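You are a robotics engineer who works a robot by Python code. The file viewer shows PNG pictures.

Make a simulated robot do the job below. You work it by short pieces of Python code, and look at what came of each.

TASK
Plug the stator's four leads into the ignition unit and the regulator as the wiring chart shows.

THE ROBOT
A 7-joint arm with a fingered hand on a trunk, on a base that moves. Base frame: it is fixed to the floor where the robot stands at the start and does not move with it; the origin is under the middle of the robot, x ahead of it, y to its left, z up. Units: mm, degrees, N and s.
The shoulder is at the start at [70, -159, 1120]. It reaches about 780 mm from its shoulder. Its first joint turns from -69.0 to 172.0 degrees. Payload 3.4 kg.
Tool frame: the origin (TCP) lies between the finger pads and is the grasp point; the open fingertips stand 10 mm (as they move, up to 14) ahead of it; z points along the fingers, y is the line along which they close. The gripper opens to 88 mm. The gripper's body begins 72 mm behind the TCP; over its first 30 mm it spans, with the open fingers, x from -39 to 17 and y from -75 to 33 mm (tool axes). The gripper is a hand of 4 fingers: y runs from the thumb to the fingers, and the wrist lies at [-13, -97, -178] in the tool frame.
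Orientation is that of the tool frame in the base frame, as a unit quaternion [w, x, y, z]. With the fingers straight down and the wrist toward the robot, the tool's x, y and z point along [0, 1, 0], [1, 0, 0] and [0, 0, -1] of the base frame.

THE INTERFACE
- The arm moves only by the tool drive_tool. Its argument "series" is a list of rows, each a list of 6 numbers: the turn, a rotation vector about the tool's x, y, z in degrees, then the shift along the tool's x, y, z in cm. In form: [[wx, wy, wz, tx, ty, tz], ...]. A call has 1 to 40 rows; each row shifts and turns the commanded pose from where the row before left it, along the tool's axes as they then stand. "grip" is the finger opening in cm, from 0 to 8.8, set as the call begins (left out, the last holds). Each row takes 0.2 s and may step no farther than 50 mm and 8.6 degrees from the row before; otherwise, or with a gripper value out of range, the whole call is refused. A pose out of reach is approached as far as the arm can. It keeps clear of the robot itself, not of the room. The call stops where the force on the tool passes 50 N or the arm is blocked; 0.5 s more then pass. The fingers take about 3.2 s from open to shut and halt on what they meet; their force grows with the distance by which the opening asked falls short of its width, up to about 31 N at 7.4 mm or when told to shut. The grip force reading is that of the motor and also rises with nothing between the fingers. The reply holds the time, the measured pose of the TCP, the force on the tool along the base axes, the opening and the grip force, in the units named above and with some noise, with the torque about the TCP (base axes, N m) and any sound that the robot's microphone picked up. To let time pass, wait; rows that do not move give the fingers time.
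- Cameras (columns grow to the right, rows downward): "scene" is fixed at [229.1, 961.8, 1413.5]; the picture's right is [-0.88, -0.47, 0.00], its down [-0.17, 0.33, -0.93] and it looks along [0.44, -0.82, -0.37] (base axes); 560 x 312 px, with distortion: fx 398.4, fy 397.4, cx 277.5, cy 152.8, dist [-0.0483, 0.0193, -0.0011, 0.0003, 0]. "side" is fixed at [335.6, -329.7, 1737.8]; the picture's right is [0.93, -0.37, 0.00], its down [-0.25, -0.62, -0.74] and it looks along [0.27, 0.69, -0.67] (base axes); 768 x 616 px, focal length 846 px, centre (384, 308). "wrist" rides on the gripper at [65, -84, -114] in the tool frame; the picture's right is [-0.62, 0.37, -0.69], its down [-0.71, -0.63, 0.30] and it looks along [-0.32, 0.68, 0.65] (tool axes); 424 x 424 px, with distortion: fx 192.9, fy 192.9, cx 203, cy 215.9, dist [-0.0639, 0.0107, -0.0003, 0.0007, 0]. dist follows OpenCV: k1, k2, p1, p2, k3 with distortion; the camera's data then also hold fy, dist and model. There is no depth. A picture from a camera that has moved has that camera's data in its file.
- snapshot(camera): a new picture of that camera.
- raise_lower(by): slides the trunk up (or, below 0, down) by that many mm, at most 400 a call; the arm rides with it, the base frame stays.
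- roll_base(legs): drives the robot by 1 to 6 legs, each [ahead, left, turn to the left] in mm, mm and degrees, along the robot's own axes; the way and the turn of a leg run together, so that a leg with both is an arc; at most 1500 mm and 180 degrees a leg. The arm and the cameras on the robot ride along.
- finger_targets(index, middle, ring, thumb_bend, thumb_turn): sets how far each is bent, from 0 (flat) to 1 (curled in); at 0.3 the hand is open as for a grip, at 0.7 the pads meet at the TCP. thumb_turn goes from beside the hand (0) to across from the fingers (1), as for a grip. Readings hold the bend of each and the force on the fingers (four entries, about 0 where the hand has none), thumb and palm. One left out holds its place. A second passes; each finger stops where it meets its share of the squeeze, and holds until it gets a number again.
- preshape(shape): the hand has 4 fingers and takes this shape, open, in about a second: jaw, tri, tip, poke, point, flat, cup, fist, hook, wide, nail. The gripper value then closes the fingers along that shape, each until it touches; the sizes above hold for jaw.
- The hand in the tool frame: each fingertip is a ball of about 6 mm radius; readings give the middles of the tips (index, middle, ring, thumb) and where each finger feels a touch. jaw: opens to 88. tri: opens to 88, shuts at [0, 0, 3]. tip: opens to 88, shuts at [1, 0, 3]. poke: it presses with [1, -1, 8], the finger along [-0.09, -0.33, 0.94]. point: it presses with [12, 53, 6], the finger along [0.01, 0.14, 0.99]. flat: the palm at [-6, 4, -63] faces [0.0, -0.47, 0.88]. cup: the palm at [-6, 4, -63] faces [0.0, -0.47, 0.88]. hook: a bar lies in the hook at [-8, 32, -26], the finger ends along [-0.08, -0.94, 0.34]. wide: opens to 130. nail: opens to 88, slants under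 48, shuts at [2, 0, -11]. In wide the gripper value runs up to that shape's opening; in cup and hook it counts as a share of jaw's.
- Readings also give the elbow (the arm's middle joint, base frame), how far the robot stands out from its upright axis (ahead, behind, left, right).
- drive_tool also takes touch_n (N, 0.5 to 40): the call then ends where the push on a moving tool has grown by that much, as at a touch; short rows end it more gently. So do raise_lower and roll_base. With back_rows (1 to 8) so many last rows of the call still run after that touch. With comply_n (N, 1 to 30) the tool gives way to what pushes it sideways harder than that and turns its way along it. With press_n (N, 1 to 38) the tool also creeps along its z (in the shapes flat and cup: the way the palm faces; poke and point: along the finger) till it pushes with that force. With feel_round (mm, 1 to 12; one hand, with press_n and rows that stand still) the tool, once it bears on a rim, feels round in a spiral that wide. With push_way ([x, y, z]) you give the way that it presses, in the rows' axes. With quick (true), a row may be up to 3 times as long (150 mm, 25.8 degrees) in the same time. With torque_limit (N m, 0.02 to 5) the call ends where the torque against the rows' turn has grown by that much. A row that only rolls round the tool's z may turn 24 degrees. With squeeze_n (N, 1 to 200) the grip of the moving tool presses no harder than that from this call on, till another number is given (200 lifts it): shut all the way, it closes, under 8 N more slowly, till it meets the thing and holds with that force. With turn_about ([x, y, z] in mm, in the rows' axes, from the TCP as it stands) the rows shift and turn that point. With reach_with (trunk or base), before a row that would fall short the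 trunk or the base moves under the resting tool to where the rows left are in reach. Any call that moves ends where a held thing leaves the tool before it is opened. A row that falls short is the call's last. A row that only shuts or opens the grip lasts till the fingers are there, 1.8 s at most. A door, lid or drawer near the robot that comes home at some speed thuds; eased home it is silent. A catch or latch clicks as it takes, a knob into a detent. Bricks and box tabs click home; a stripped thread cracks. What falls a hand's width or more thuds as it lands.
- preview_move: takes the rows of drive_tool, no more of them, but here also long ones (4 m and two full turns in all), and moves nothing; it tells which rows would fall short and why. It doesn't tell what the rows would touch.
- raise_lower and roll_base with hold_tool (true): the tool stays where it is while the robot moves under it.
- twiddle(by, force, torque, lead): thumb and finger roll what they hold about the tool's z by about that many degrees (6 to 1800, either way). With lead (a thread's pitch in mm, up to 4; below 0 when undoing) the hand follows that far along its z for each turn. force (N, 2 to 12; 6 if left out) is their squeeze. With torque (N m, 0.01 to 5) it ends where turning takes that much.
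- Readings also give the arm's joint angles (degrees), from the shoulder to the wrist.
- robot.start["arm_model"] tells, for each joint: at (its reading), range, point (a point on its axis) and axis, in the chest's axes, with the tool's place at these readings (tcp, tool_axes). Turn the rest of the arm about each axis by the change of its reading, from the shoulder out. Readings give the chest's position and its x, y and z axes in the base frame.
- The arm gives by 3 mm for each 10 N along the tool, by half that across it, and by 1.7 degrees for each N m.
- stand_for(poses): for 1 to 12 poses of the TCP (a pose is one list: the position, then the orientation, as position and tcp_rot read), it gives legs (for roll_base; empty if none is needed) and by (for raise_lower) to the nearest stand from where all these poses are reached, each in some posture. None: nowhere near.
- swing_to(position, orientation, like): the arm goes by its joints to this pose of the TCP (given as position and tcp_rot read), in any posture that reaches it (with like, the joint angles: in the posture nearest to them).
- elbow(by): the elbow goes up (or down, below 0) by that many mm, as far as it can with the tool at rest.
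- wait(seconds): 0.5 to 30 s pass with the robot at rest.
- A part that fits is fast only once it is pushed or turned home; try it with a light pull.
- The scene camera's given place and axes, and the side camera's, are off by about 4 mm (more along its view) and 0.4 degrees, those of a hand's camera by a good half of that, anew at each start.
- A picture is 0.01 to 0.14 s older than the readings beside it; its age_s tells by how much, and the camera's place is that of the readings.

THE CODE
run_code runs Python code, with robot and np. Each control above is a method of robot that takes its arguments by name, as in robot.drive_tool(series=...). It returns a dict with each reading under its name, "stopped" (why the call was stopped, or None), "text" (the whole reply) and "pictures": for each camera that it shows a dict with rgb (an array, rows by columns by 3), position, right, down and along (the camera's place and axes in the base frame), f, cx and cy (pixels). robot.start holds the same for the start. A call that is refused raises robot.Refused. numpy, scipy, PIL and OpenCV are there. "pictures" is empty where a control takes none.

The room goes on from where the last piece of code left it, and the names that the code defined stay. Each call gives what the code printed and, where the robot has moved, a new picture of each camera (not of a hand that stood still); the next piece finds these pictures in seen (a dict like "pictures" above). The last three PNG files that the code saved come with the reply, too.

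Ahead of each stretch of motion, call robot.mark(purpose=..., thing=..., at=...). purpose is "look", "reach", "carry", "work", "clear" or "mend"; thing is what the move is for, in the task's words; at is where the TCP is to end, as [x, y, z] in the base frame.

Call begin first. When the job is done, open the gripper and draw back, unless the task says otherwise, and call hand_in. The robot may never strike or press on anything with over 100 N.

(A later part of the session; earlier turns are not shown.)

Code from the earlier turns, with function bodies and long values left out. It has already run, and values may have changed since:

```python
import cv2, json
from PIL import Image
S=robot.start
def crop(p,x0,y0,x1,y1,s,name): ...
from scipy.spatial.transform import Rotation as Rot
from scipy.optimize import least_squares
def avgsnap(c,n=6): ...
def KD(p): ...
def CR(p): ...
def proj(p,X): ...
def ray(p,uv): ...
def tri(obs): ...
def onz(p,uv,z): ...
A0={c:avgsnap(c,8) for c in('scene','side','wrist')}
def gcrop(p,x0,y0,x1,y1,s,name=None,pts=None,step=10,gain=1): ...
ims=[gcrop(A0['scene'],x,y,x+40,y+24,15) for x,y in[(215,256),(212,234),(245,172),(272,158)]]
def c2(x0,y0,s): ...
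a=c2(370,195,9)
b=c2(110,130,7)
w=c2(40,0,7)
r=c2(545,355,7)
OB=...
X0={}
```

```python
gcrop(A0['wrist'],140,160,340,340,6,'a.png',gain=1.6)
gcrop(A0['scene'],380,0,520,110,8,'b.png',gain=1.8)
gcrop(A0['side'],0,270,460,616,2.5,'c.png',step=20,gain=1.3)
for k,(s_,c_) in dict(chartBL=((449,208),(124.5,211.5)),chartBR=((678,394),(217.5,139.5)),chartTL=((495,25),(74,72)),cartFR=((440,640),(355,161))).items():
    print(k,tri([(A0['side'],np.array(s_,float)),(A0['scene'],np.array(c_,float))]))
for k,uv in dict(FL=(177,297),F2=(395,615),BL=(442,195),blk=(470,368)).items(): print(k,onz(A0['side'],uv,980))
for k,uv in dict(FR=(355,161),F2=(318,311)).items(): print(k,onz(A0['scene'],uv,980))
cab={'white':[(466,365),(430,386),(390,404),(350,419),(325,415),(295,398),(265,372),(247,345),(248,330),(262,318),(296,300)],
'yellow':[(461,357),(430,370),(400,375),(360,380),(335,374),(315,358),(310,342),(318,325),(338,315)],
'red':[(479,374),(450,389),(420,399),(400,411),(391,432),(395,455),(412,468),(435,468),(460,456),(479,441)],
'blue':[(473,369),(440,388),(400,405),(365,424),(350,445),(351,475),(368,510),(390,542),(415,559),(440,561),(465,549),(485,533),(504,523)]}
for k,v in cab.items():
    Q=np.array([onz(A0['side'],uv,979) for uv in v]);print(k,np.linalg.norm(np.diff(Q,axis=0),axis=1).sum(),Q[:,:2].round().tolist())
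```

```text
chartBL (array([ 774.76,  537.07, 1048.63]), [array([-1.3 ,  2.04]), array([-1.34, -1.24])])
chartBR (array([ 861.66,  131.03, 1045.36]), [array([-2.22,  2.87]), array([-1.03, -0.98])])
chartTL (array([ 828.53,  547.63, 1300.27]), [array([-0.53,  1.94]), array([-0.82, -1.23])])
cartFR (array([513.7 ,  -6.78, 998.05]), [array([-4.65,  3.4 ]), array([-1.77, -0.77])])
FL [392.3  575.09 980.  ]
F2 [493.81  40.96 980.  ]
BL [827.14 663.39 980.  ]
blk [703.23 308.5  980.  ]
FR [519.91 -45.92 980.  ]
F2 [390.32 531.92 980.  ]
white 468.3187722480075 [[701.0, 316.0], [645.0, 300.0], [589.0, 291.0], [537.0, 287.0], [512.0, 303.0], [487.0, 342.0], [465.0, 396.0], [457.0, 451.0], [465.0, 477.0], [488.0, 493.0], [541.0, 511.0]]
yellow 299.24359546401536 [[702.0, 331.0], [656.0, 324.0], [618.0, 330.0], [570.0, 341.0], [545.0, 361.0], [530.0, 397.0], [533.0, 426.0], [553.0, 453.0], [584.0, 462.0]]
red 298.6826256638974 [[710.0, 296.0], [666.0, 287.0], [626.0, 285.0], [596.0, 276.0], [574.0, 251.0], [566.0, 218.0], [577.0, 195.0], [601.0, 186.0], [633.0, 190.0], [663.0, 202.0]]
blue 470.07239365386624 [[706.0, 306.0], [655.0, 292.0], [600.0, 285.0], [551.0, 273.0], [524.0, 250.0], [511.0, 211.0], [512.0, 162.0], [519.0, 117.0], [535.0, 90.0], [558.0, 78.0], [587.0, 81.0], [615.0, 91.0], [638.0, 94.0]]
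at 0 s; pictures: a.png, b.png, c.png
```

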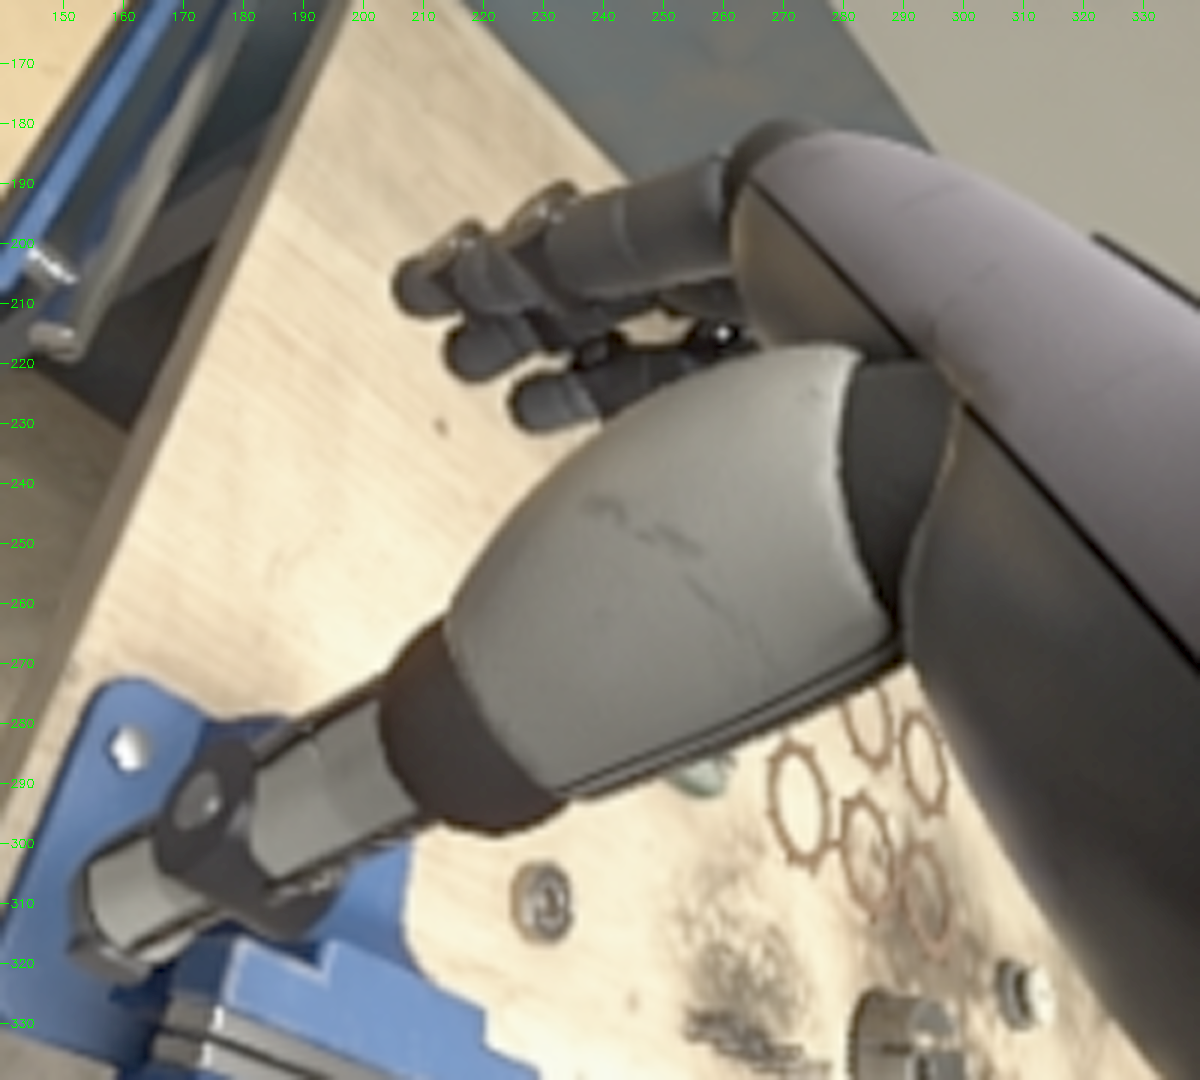

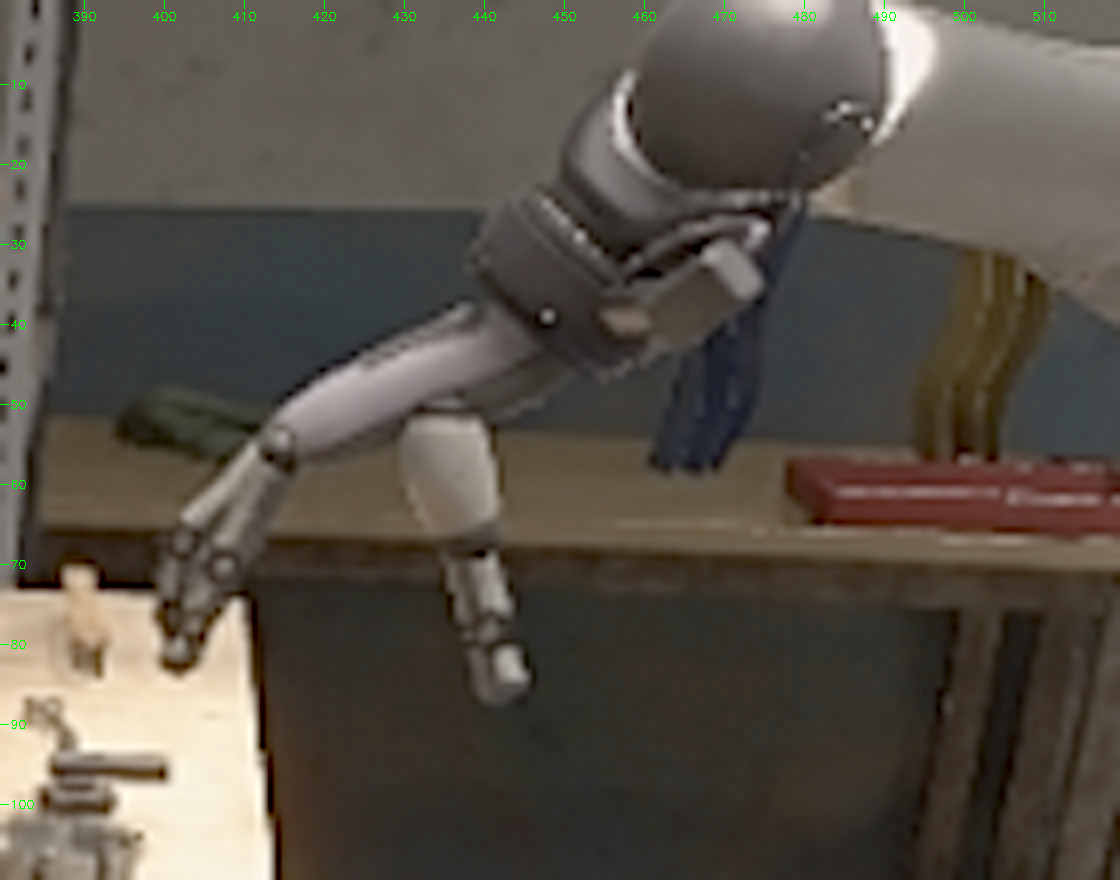

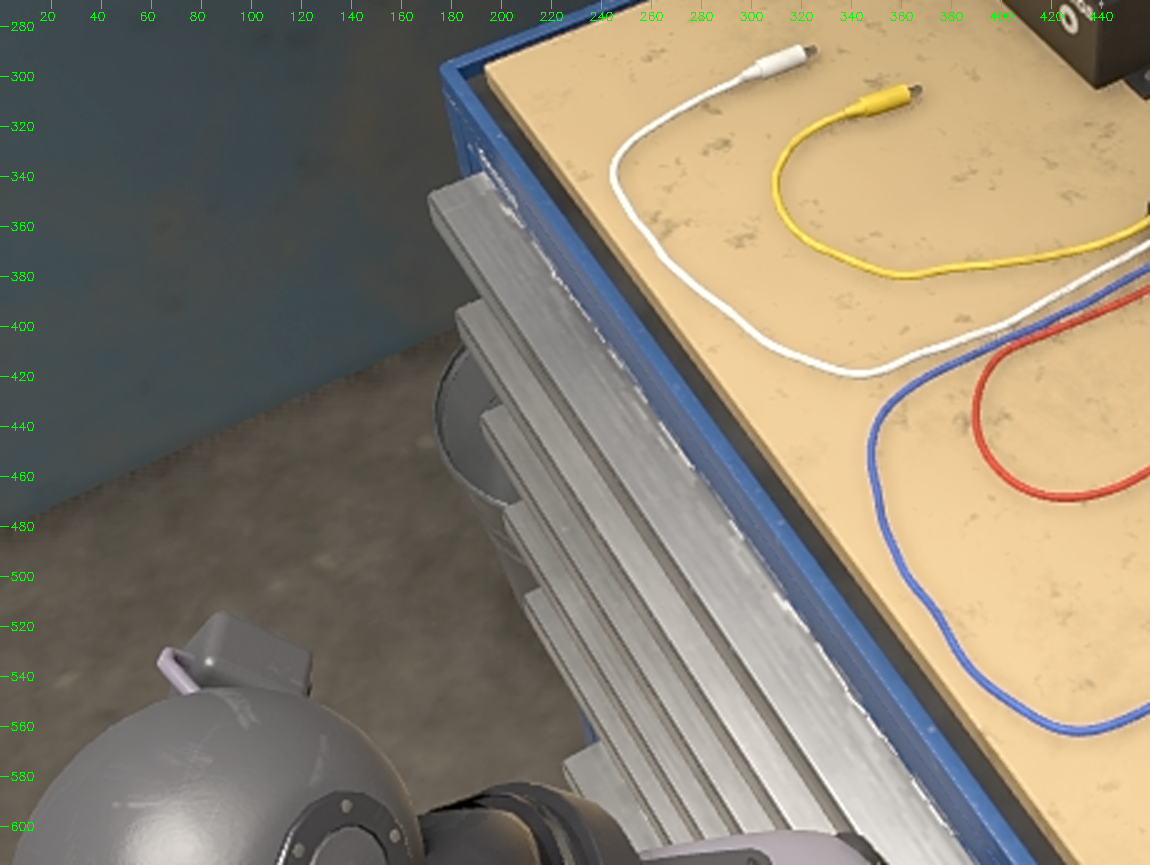

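```python
AM=S['arm_model'];q0=np.array(AM['at']);RNG=np.array(AM['range']);PT=np.array(AM['point']);AX=np.array(AM['axis']);AX/=np.linalg.norm(AX,axis=1)[:,None]
def fk(q):
    R=np.eye(3);t=np.zeros(3);pts=[]
    for i in range(7):
        pts.append(R@PT[i]+t)
        Ri=Rot.from_rotvec(AX[i]*np.radians(q[i]-q0[i])).as_matrix()
        t=t+R@(PT[i]-Ri@PT[i]);R=R@Ri
    return R@np.array(AM['tcp'])+t,R@np.array(AM['tool_axes']).T,np.array(pts)
def Rz(a): return Rot.from_euler('z',a,degrees=True).as_matrix()
def Rtool(head,tilt):
    return Rz(head)@Rot.from_euler('y',-tilt,degrees=True).as_matrix()@np.diag([1.,-1,-1])
def quat(R): q=Rot.from_matrix(R).as_quat();return [q[3],q[0],q[1],q[2]]
def q2R(q): return Rot.from_quat([q[1],q[2],q[3],q[0]]).as_matrix()
print(Rtool(0,20))
mid=RNG.mean(1);half=(RNG[:,1]-RNG[:,0])/2
def ik(P,R,base,qi):
    Rb=Rz(base[2]);p=Rb.T@(P-np.array([base[0],base[1],base[3]]));Rr=Rb.T@R
    def f(q):
        a,B,pts=fk(q)
        return np.r_[a-p,300*Rot.from_matrix(B@Rr.T).as_rotvec(),2*((q-mid)/half)**3,0.05*max(0,1130-(pts[3,2]+base[3]))]
    s=least_squares(f,np.clip(qi,RNG[:,0]+1,RNG[:,1]-1),bounds=(RNG[:,0],RNG[:,1]))
    return s.x,np.linalg.norm(s.fun[:6]),fk(s.x)[2]@Rb.T+np.array([base[0],base[1],base[3]])
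U=np.array([np.cos(np.radians(11.7)),np.sin(np.radians(11.7)),0]);V=np.array([-U[1],U[0],0]);Z=np.array([0,0,1.])
TG=[('R',(X0['R_tip']+X0['R_tail'])/2,19),('CH',X0['CHARGE']-14*U,11.7),('Y',(X0['Y_tip']+X0['Y_tail'])/2,5),('LI',X0['LIGHT']-14*U,11.7),('B',(X0['B_tip']+X0['B_tail'])/2,7.5),('PU',X0['PULSE']-14*U,11.7),('W',(X0['W_tip']+X0['W_tail'])/2,10),('AC',X0['AC']-14*U,11.7)]
print(robot.stand_for(poses=[list(map(float,p))+list(map(float,quat(Rtool(h,20)))) for _,p,h in TG]))
for base in [(90,480,12,1200),(100,430,12,1200),(80,520,20,1200),(90,480,0,1200),(90,480,12,1120)]:
    print(base,'dist to cart rim',(np.array([392,575,0])-np.array([base[0],base[1],0]))@U)
    q=q0.copy()
    for n,p,h in TG:
        q,e,pts=ik(p,Rtool(h,20),base,q);print(' ',n,q.round(),round(e,1),'elbow',pts[3].round())
for z in (0,100,200,300): print(z,onz(A0['wrist'],(22,345),z),onz(A0['side'],(174,435),z))
print('wall',onz(A0['side'],(0,478),0),onz(A0['side'],(180,402),0))
for z in (960,940,920): print(z,onz(A0['side'],(171,349),z))
```

```text
[[ 0.94  0.    0.34]
 [ 0.   -1.    0.  ]
 [ 0.34  0.   -0.94]]
{'stopped': None, 'text': 'legs: [[150.0, 450.0, 0.0], [0.0, 0.0, 15.0]]\nby: 0.0', 'legs': [[150.0, 450.0, 0.0], [0.0, 0.0, 15.0]], 'by': 0.0, 'pictures': {}}
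(90, 480, 12, 1200) dist to cart rim 314.99008186664196
  R [ 118.   71.   47.  104. -128.  -75.  132.] 0.0 elbow [ 351.  112. 1235.]
  CH [126.   8.  28.  87. -81. -68. 158.] 0.0 elbow [ 433.  364. 1342.]
  Y [137. -11.  17. 105. -61. -54. 172.] 0.1 elbow [ 380.  445. 1380.]
  LI [124.   5. -29.  79. -26. -22. 103.] 0.0 elbow [ 438.  355. 1335.]
  B [125.   5. -42.  99.  17.  -3.  63.] 0.0 elbow [ 434.  349. 1343.]
  PU [118.  -0.  40.  76. -80. -79. 160.] 0.0 elbow [ 438.  413. 1313.]
  W [143. -22.  22. 109. -53. -50. 172.] 0.1 elbow [ 340.  490. 1387.]
  AC [116.  16. -37.  61.  -1. -24.  75.] 0.0 elbow [ 453.  302. 1296.]
(100, 430, 12, 1200) dist to cart rim 315.3372185282499
  R [ 119.   64.   45.  108. -126.  -78.  141.] 0.0 elbow [ 383.   82. 1251.]
  CH [122.   4.  34.  82. -80. -74. 159.] 0.0 elbow [ 446.  340. 1329.]
  Y [135. -16.  22.  99. -57. -59. 172.] 0.1 elbow [ 386.  418. 1370.]
  LI [128.   1. -23.  84. -40. -25. 119.] 0.0 elbow [ 437.  323. 1350.]
  B [126.  -4. -39. 106.  13.  -2.  73.] 0.0 elbow [ 435.  344. 1348.]
  PU [113.  -6.  47.  67. -82. -86. 160.] 0.0 elbow [ 448.  392. 1288.]
  W [139. -23.  28. 100. -52. -59. 172.] 4.2 elbow [ 356.  448. 1375.]
  AC [121.  10. -33.  72. -14. -22.  90.] 0.0 elbow [ 455.  282. 1320.]
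(80, 520, 20, 1200) dist to cart rim 316.6708181585991
  R [ 103.   90.   67.  102. -134.  -75.  120.] 0.0 elbow [ 321.  142. 1195.]
  CH [135.   2.   0.  96. -65. -46. 153.] 0.0 elbow [ 407.  460. 1379.]
  Y [140.  -7.   2. 114. -63. -43. 172.] 0.0 elbow [ 375.  498. 1395.]
  LI [120.  12. -45.  77.  10. -18.  71.] 0.0 elbow [ 455.  405. 1318.]
  B [125.  19. -50.  94.  67.  -5.   8.] 0.0 elbow [ 445.  366. 1335.]
  PU [123.  17.  35.  89.  94.  78. -17.] 0.0 elbow [ 448.  417. 1329.]
  W [131.  20.  32. 119.  91.  77.   7.] 0.0 elbow [ 433.  393. 1358.]
  AC [107.  72.  58.  54.  66.  59. -81.] 0.0 elbow [ 390.  190. 1218.]
(90, 480, 0, 1200) dist to cart rim 314.99008186664196
  R [ 116.   46.   43.   96. -119.  -66.  137.] 0.0 elbow [ 355.  133. 1273.]
  CH [114.   2.  47.  74. -91. -79. 152.] 0.0 elbow [ 424.  335. 1296.]
  Y [128. -10.  35.  95. -73. -68. 172.] 0.1 elbow [ 390.  385. 1350.]
  LI [122.  14.   6.  68. -69. -42. 123.] 0.0 elbow [ 407.  260. 1320.]
  B [124.  -4. -31.  92. -22.  -9. 102.] 0.0 elbow [ 406.  329. 1337.]
  PU [106. -10.  58.  61. -94. -89. 153.] 0.0 elbow [ 425.  395. 1261.]
  W [137. -23.  34.  99. -61. -60. 172.] 0.1 elbow [ 348.  447. 1368.]
  AC [113.  17.  -4.  49. -47. -37.  98.] 0.0 elbow [ 416.  237. 1279.]
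(90, 480, 12, 1120) dist to cart rim 314.99008186664196
  R [ 125.   73.   53.  105. -123.  -84.  122.] 0.0 elbow [ 338.  105. 1167.]
  CH [135.   9.  29.  86. -74. -73. 149.] 0.0 elbow [ 406.  357. 1301.]
  Y [144.   3.  28. 106. -67. -70. 167.] 0.0 elbow [ 374.  377. 1331.]
  LI [135.   7. -27.  78. -28. -31.  97.] 0.0 elbow [ 409.  341. 1298.]
  B [137.   3. -44.  99.   4. -12.  70.] 0.0 elbow [ 399.  352. 1310.]
  PU [129.  -1.  39.  76. -72. -82. 152.] 0.0 elbow [ 414.  410. 1277.]
  W [144.   0.  37. 109. -66. -73. 172.] 0.0 elbow [ 365.  395. 1335.]
  AC [124.  13. -42.  60.   6. -32.  67.] 0.0 elbow [ 438.  309. 1251.]
0 [ 171.67 -212.79    0.  ] [ 348.6  1200.74    0.  ]
100 [ 181.08 -199.42  100.  ] [ 347.86 1112.67  100.  ]
200 [ 190.49 -186.05  200.  ] [ 347.11 1024.6   200.  ]
300 [ 199.9  -172.67  300.  ] [346.36 936.53 300.  ]
wall [ -84.13 1223.86    0.  ] [ 386.56 1309.68   -0.  ]
960 [366.06 499.67 960.  ]
940 [366.84 521.   940.  ]
920 [367.62 542.32 920.  ]
at 0 s; pictures: scene, wrist, side
```

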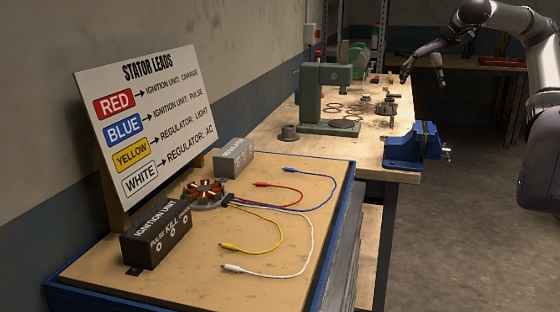

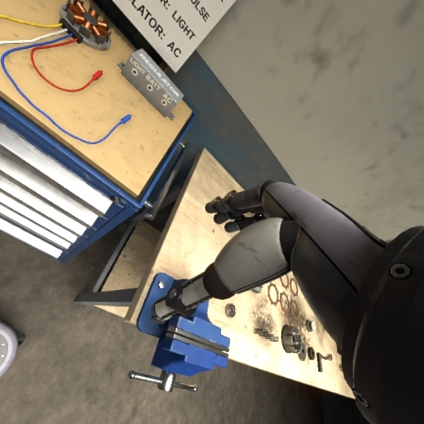

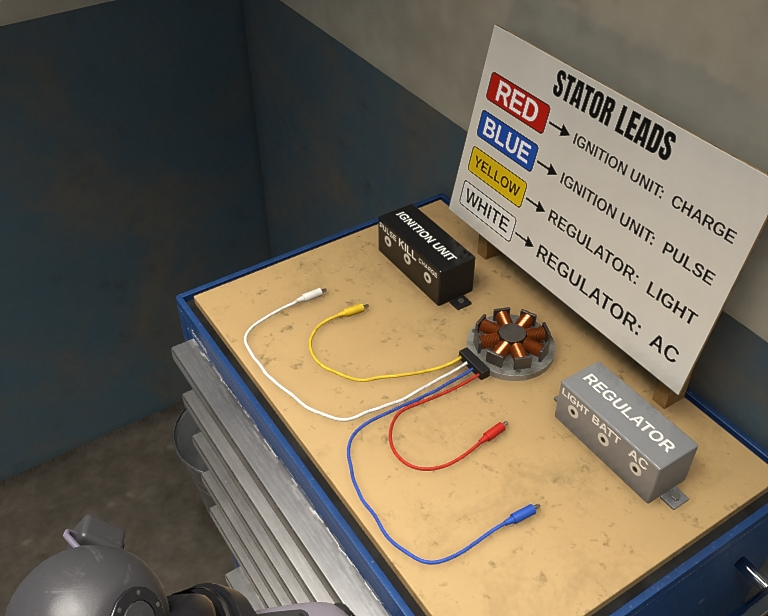

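```python
def ik2(P,R,base,qi):
    Rb=Rz(base[2]);p=Rb.T@(P-np.array([base[0],base[1],base[3]]));Rr=Rb.T@R
    def f(q):
        a,B,pts=fk(q);m=np.minimum(q-RNG[:,0],RNG[:,1]-q)
        return np.r_[a-p,300*Rot.from_matrix(B@Rr.T).as_rotvec(),0.1*np.maximum(0,40-m),0.01*(q[1]-45)]
    s=least_squares(f,np.clip(qi,RNG[:,0]+1,RNG[:,1]-1),bounds=(RNG[:,0],RNG[:,1]),max_nfev=60)
    return s.x,np.linalg.norm(s.fun[:6]),fk(s.x)[2]@Rb.T+np.array([base[0],base[1],base[3]])
for base in [(90,480,12,1120),(80,540,12,1120),(70,590,12,1120),(80,540,12,1060),(85,540,0,1120)]:
    print(base,'dist to cart rim',(np.array([392,575,0])-np.array([base[0],base[1],0]))@U)
    for n,p,h in TG:
        q,e,pts=ik2(p,Rtool(h,20),base,np.array([125,45,50,90,-110,-80,140.]));print(' ',n,q.round(),round(e,1),'elbow',pts[3].round())
```

```text
(90, 480, 12, 1120) dist to cart rim 314.99008186664196
  R [ 133.   71.   44.  105. -121.  -81.  124.] 0.0 elbow [ 338.  108. 1181.]
  CH [133.  13.  34.  86. -79. -77. 150.] 0.1 elbow [ 415.  341. 1291.]
  Y [ 115.   30.   65.  106.  -97. -106.  172.] 0.7 elbow [ 447.  275. 1218.]
  LI [ 130.   53.   38.   78. -106.  -73.  120.] 0.0 elbow [ 386.  164. 1220.]
  B [ 131.   84.   50.   99. -127.  -86.  116.] 0.0 elbow [ 296.   80. 1139.]
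  PU [128.   0.  40.  76. -73. -83. 152.] 0.1 elbow [ 416.  407. 1275.]
  W [ 106.   26.   78.  107. -101. -115.  172.] 16.6 elbow [ 461.  298. 1187.]
  AC [129.  52.  29.  60. -96. -60. 104.] 0.0 elbow [ 389.  164. 1215.]
(80, 540, 12, 1120) dist to cart rim 312.61507225146886
  R [ 131.   77.   47.   98. -123.  -78.  113.] 0.0 elbow [ 311.  154. 1160.]
  CH [134.  23.  34.  90. -86. -77. 147.] 0.1 elbow [ 403.  350. 1286.]
  Y [142.  20.  29. 111. -81. -76. 167.] 0.1 elbow [ 378.  360. 1317.]
  LI [ 130.   54.   33.   69. -102.  -66.  110.] 0.0 elbow [ 373.  218. 1215.]
  B [ 131.   86.   51.   89. -127.  -80.  106.] 0.0 elbow [ 282.  138. 1135.]
  PU [132.   8.  37.  84. -77. -79. 152.] 0.1 elbow [ 405.  423. 1289.]
  W [ 108.   37.   75.  117. -104. -114.  172.] 0.5 elbow [ 436.  303. 1187.]
  AC [118.  53.  38.  41. -91. -58.  88.] 0.0 elbow [ 394.  229. 1186.]
(70, 590, 12, 1120) dist to cart rim 312.2679355898609
  R [ 130.   79.   48.   90. -122.  -73.  105.] 0.0 elbow [ 294.  200. 1153.]
  CH [133.  33.  35.  91. -94. -78. 143.] 0.0 elbow [ 390.  356. 1270.]
  Y [140.  35.  32. 113. -93. -83. 164.] 0.1 elbow [ 370.  342. 1287.]
  LI [126.  54.  33.  57. -97. -61. 100.] 0.0 elbow [ 370.  270. 1205.]
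  B [ 130.   84.   50.   77. -124.  -72.   99.] 0.0 elbow [ 278.  191. 1140.]
  PU [134.  15.  33.  88. -80. -76. 149.] 0.1 elbow [ 392.  438. 1293.]
  W [142.  29.  36. 121. -89. -82. 170.] 0.2 elbow [ 367.  369. 1305.]
  AC [101.  47.  55.  12. -85. -56.  67.] 10.9 elbow [ 414.  310. 1146.]
(80, 540, 12, 1060) dist to cart rim 312.61507225146886
  R [ 132.   76.   55.   96. -120.  -85.  106.] 0.0 elbow [ 312.  156. 1109.]
  CH [140.  22.  34.  87. -81. -80. 140.] 0.0 elbow [ 385.  351. 1248.]
  Y [151.  19.  29. 109. -74. -79. 159.] 0.1 elbow [ 347.  357. 1283.]
  LI [ 130.   55.   45.   65. -105.  -75.  103.] 0.0 elbow [ 370.  217. 1158.]
  B [ 131.   84.   60.   86. -126.  -87.  100.] 0.0 elbow [ 287.  141. 1085.]
  PU [137.   9.  38.  81. -73. -83. 145.] 0.0 elbow [ 388.  420. 1250.]
  W [152.  16.  37. 115. -71. -80. 164.] 0.1 elbow [ 340.  374. 1291.]
  AC [121.  49.  39.  33. -87. -63.  80.] 0.1 elbow [ 399.  243. 1143.]
(85, 540, 0, 1120) dist to cart rim 307.71895819836004
  R [ 130.   52.   38.   92. -110.  -65.  120.] 0.0 elbow [ 314.  174. 1223.]
  CH [125.  11.  46.  80. -87. -79. 143.] 0.0 elbow [ 393.  349. 1266.]
  Y [134.  10.  42. 103. -81. -79. 164.] 0.1 elbow [ 369.  352. 1301.]
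  LI [ 112.   41.   58.   60. -107.  -70.  107.] 0.0 elbow [ 371.  217. 1191.]
  B [ 130.   61.   38.   84. -112.  -67.  115.] 0.0 elbow [ 286.  147. 1201.]
  PU [123.  -1.  51.  73. -83. -85. 148.] 0.1 elbow [ 400.  412. 1255.]
  W [136.   6.  48. 109. -80. -81. 170.] 0.1 elbow [ 364.  373. 1308.]
  AC [102.  34.  60.  24. -95. -61.  81.] 0.4 elbow [ 399.  249. 1159.]
at 0 s; pictures: none, as the robot has not moved
```

```python
for uv in [(0,322),(10,327),(20,340),(15,362),(0,378)]: print(onz(A0['wrist'],uv,150))
def show(r,keys=('stopped','time_s','position','tcp_rot','force','torque','gripper_width','finger_force','bend','finger forces','fingertips','joint angles')):
    print('; '.join(f"{k}={r.get(k)}" for k in keys))
    ex={k:v for k,v in r.items() if k not in S and k!='pictures'}
    if ex: print('  extra',ex)
robot.mark(purpose='reach',thing="the white lead's plug",at=[559,509,983])
r=robot.roll_base(legs=[[134,530,12]]);print(r['text'])
r=robot.preshape(shape='tip');print(r['text'])
```

```text
[212.55 -66.04 150.  ]
[ 215.06 -107.58  150.  ]
[ 196.08 -172.91  150.  ]
[ 131.81 -217.42  150.  ]
[  75.25 -215.16  150.  ]
time_s: 3.2
position: [470.6, 511.0, 1205.6]
tcp_rot: [-0.002, 0.627, 0.779, 0.002]
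force: [0.4, -0.6, -0.4]
torque: [0.0, 0.01, -0.03]
gripper_width: 87.7
finger_force: 0.0
shape: jaw
bend: [0.3, 0.3, 0.3, 0.3, 0.97]
finger forces: [0.1, 0.0, 0.0, 0.0, 0.0, 0.0]
fingertips: [[4.5, 48.7, 1.7], [-8.8, 50.0, 3.6], [-22.9, 50.3, 0.4], [0.3, -50.4, 0.3]]
joint angles: [169.6, 48.0, 57.4, 118.6, -65.2, -78.8, 60.1]
elbow: [273.1, 213.8, 1317.5]
trunk travel left (down, up): [-743.0, 97.0]
robot x, y, heading: [78.4, 533.7, 12.4]
stands out: [442.0, 253.0, 253.0, 425.0]
chest position: [79.4, 529.2, 1120.9]
chest axes: [[0.9772, 0.2122, 0.0005], [-0.2122, 0.9772, 0.0023], [0.0, -0.0023, 1.0]]
time_s: 4.1
position: [472.0, 512.4, 1205.4]
tcp_rot: [-0.002, 0.627, 0.779, 0.002]
force: [0.2, -0.1, -0.4]
torque: [-0.03, 0.02, -0.01]
gripper_width: 83.1
finger_force: 0.1
shape: tip
bend: [0.31, 0.9, 0.92, 0.33, 0.97]
finger forces: [0.0, 0.0, 0.1, 0.0, 0.1, 0.0]
fingertips: [[0.9, 49.6, 1.8], [-8.4, -2.6, -34.6], [-21.7, -6.8, -42.3], [0.3, -50.4, 0.3]]
joint angles: [169.6, 48.0, 57.4, 118.6, -65.2, -78.8, 60.1]
elbow: [273.1, 213.8, 1317.5]
trunk travel left (down, up): [-743.0, 97.0]
robot x, y, heading: [78.5, 533.8, 12.4]
stands out: [436.0, 253.0, 252.0, 424.0]
chest position: [78.6, 529.7, 1120.0]
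chest axes: [[0.9772, 0.2122, 0.0], [-0.2122, 0.9772, 0.0012], [0.0003, -0.0012, 1.0]]
at 4 s; pictures: scene, wrist, side
```

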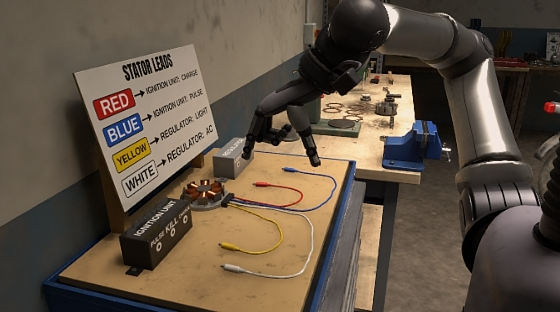

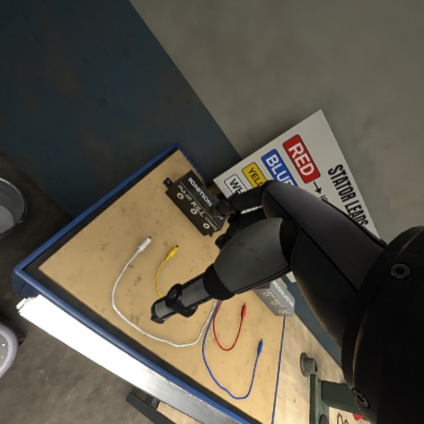

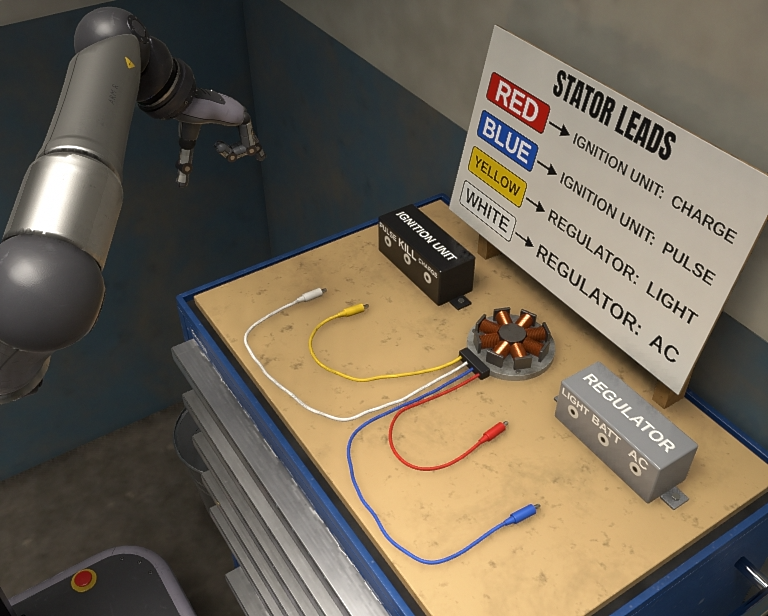

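```python
last=r
WV={'w0':A0['wrist'],'w1':avgsnap('wrist',8)}
A1={c:avgsnap(c,4) for c in('scene','side')}; r1=r
from scipy.spatial.transform import Slerp
from scipy.interpolate import PchipInterpolator, CubicSpline
def pose(r=None):
    r=r or last; return np.array(r['position'],float),q2R(r['tcp_rot'])
def rows_from(poses,start=None):
    p,R=start or pose();rows=[]
    for p2,R2 in poses:
        rows.append([*np.degrees(Rot.from_matrix(R.T@R2).as_rotvec()),*(R.T@(p2-p)/10)]);p,R=p2,R2
    return [[float(x) for x in w] for w in rows]
def path(wps,step=30,astep=7,start=None,ease=True,nmin=1):
    st=start or pose();ps=np.array([st[0]]+[np.array(w[0],float) for w in wps]);Rs=Rot.from_matrix([st[1]]+[w[1] for w in wps])
    d=[max(np.linalg.norm(ps[i+1]-ps[i])/step,np.degrees((Rs[i].inv()*Rs[i+1]).magnitude())/astep,1e-3) for i in range(len(wps))]
    t=np.r_[0,np.cumsum(d)];f=PchipInterpolator(t,ps);sl=Slerp(t,Rs)
    n=max(nmin,int(np.ceil(t[-1]*(1.2 if ease else 1))))
    s=np.arange(1,n+1)/n
    if ease: s=0.6*s+0.4*(3*s**2-2*s**3)
    s=np.clip(s*t[-1],0,t[-1])
    return rows_from([(f(x),sl(x).as_matrix()) for x in s],st)
def drive(rows,**k):
    global last
    last=robot.drive_tool(series=rows,**k);show(last);return last
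Wc=(X0['W_tip']+X0['W_tail'])/2
rows=path([(Wc+[0,0,45],Rtool(10.5,20))])
print(len(rows),robot.preview_move(series=rows)['text'])
gcrop(WV['w1'],100,150,260,300,7,'a.png')
gcrop(A1['side'],120,50,280,200,7,'b.png',gain=1.6)
gcrop(A1['scene'],230,50,370,180,8,'c.png',gain=1.8)
```

```text
17 every row is in reach
fingertips at the last pose, as now bent (base frame): [[567.0, 462.0, 1026.0], [537.0, 510.0, 1059.0], [522.0, 510.0, 1059.0], [548.0, 560.0, 1026.0]]
at 4 s; pictures: scene, wrist, side, a.png, b.png, c.png
```

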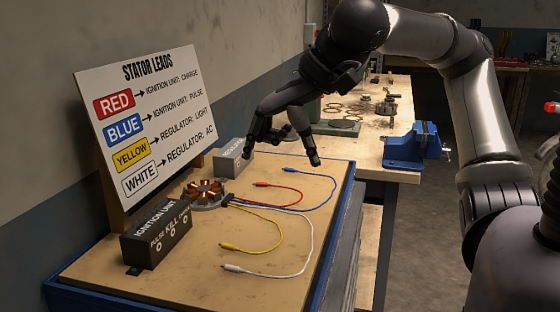

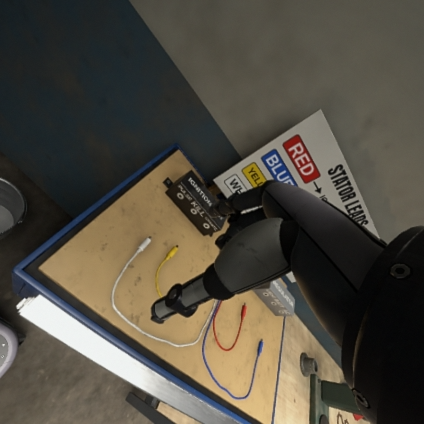

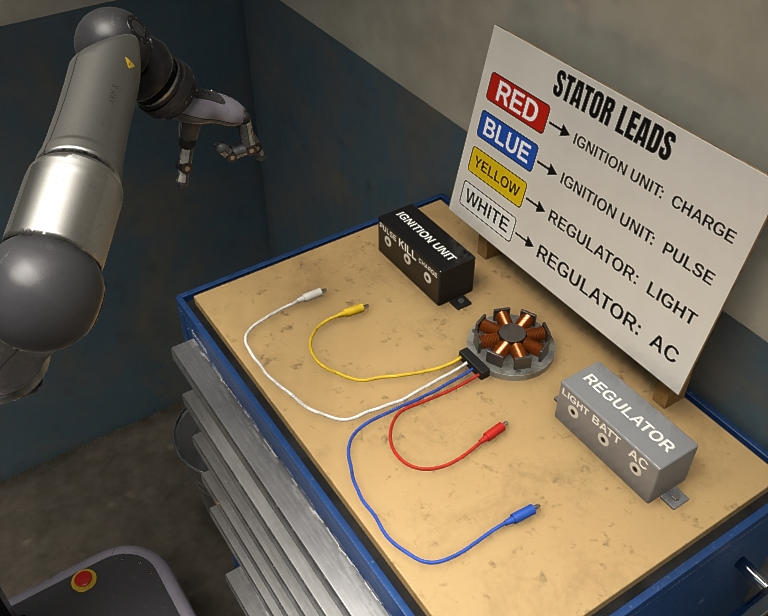

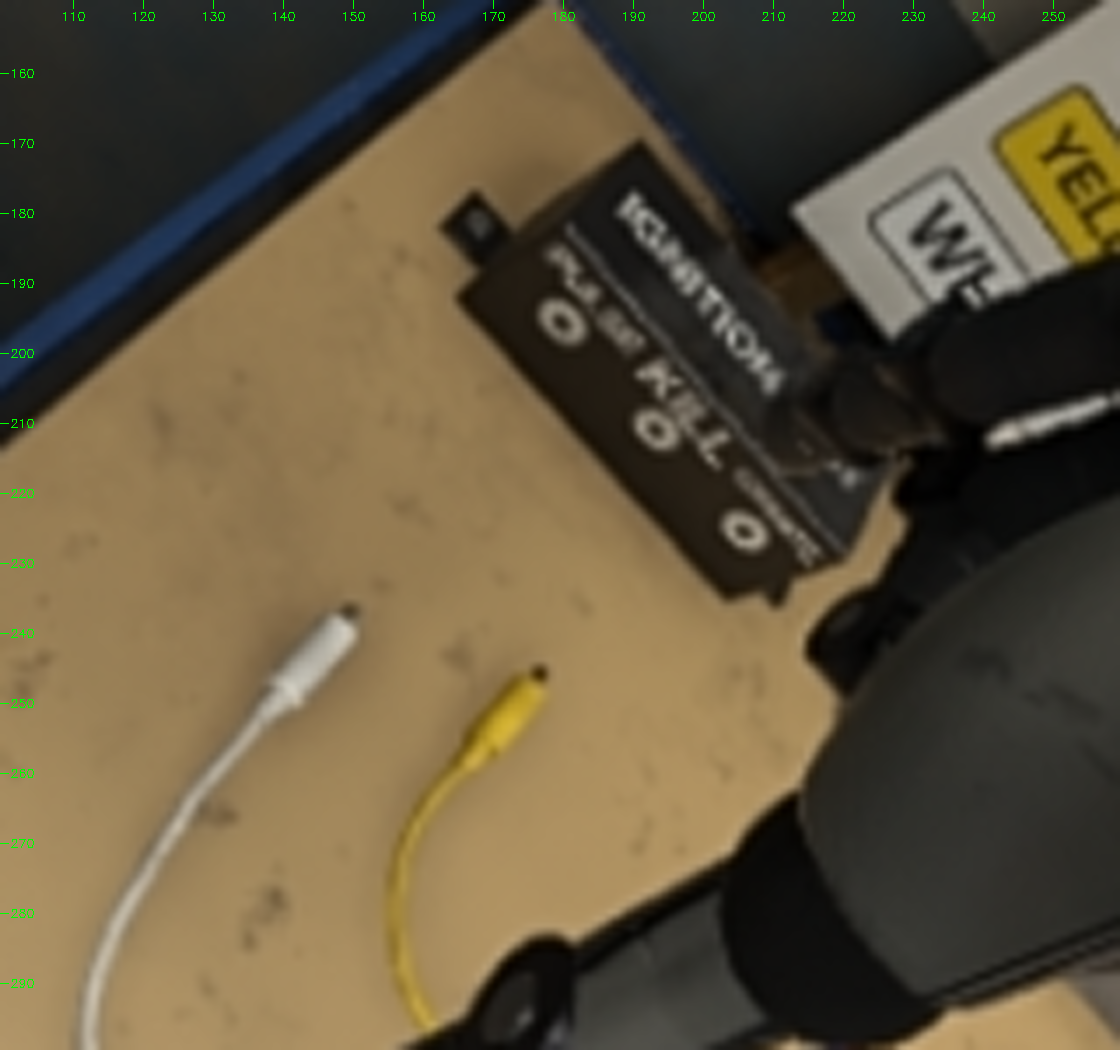

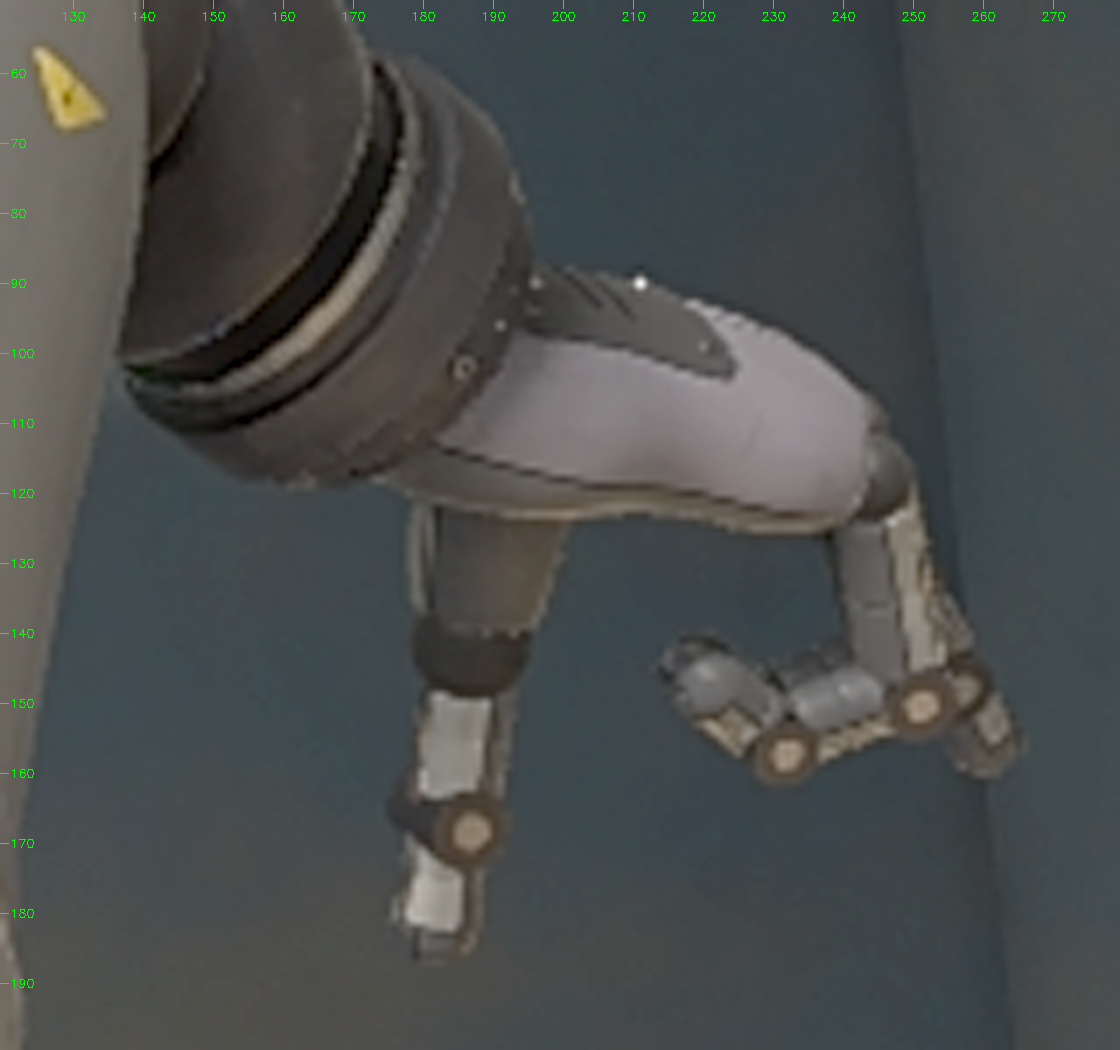

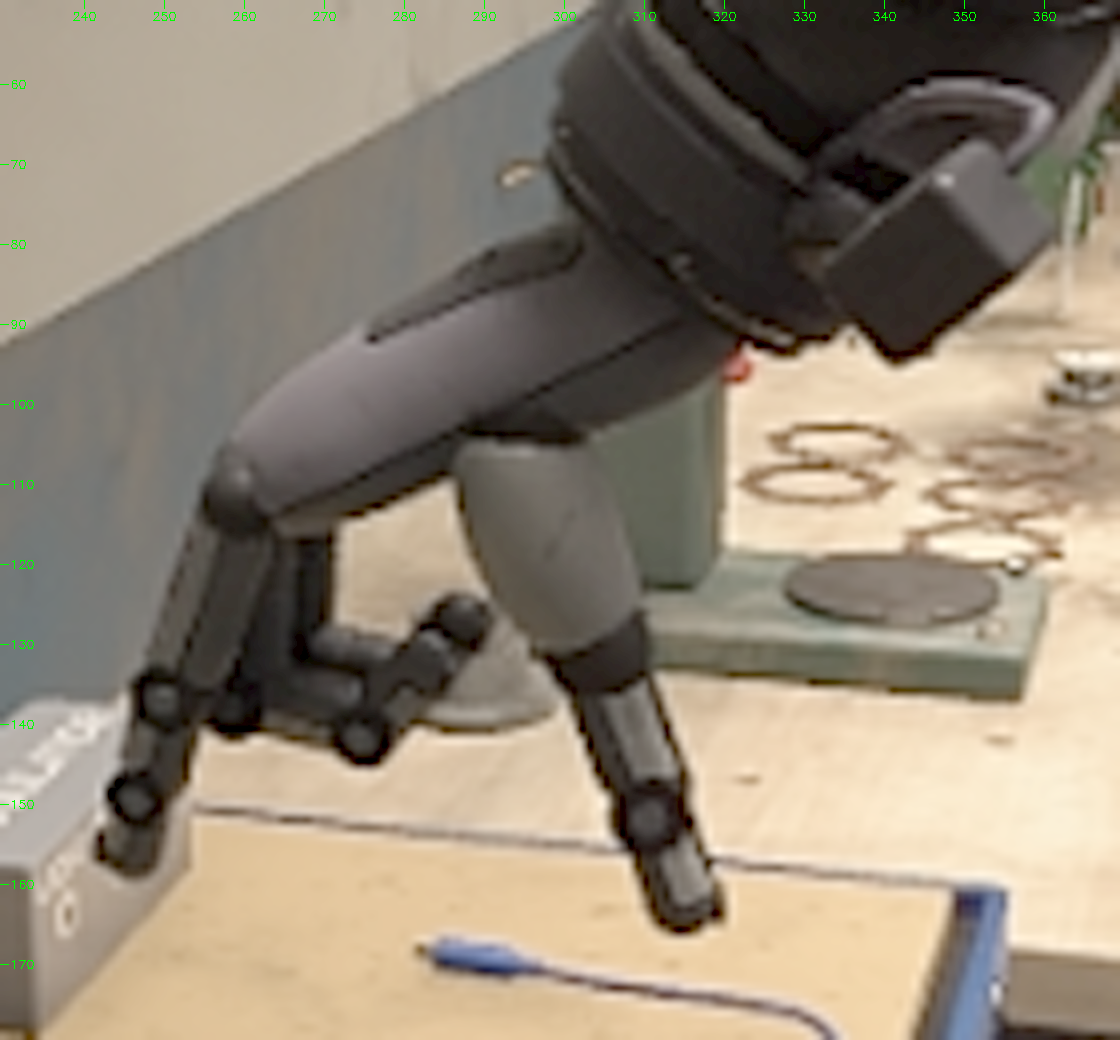

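```python
robot.mark(purpose='reach',thing="the white lead's plug",at=[559,509,984])
drive(path([(Wc+[0,0,42],Rtool(10.5,20))]),grip=2.8)
WV['w2']=avgsnap('wrist',8);A2={c:avgsnap(c,4) for c in('scene','side')}; r2=last
gcrop(WV['w2'],100,170,260,310,7,'a.png',pts=proj(WV['w2'],[X0[k] for k in('W_tip','W_tail','Y_tip','Y_tail')]),gain=1.3)
gcrop(WV['w2'],0,0,424,424,2.5,'b.png',pts=proj(WV['w2'],list(X0.values())),step=20,gain=1.3)
```

```text
stopped=None; time_s=8.7; position=[557.0, 511.1, 1023.2]; tcp_rot=[-0.013, 0.981, 0.09, 0.172]; force=[0.2, 0.3, 0.4]; torque=[0.03, 0.01, -0.01]; gripper_width=28.0; finger_force=0.0; bend=[0.57, 0.93, 0.95, 0.58, 1.0]; finger forces=[0.0, 0.0, 0.1, 0.0, 0.0, 0.1]; fingertips=[[0.0, 20.4, 2.9], [-6.9, -3.1, -39.9], [-21.5, -6.0, -46.4], [0.1, -21.0, 2.7]]; joint angles=[140.2, 22.8, 47.7, 114.4, -80.5, -91.0, 169.4]
  extra {"joints allow a turn about the tool's z of": [80.0, -270.0]}
at 9 s; pictures: scene, wrist, side, a.png, b.png
```

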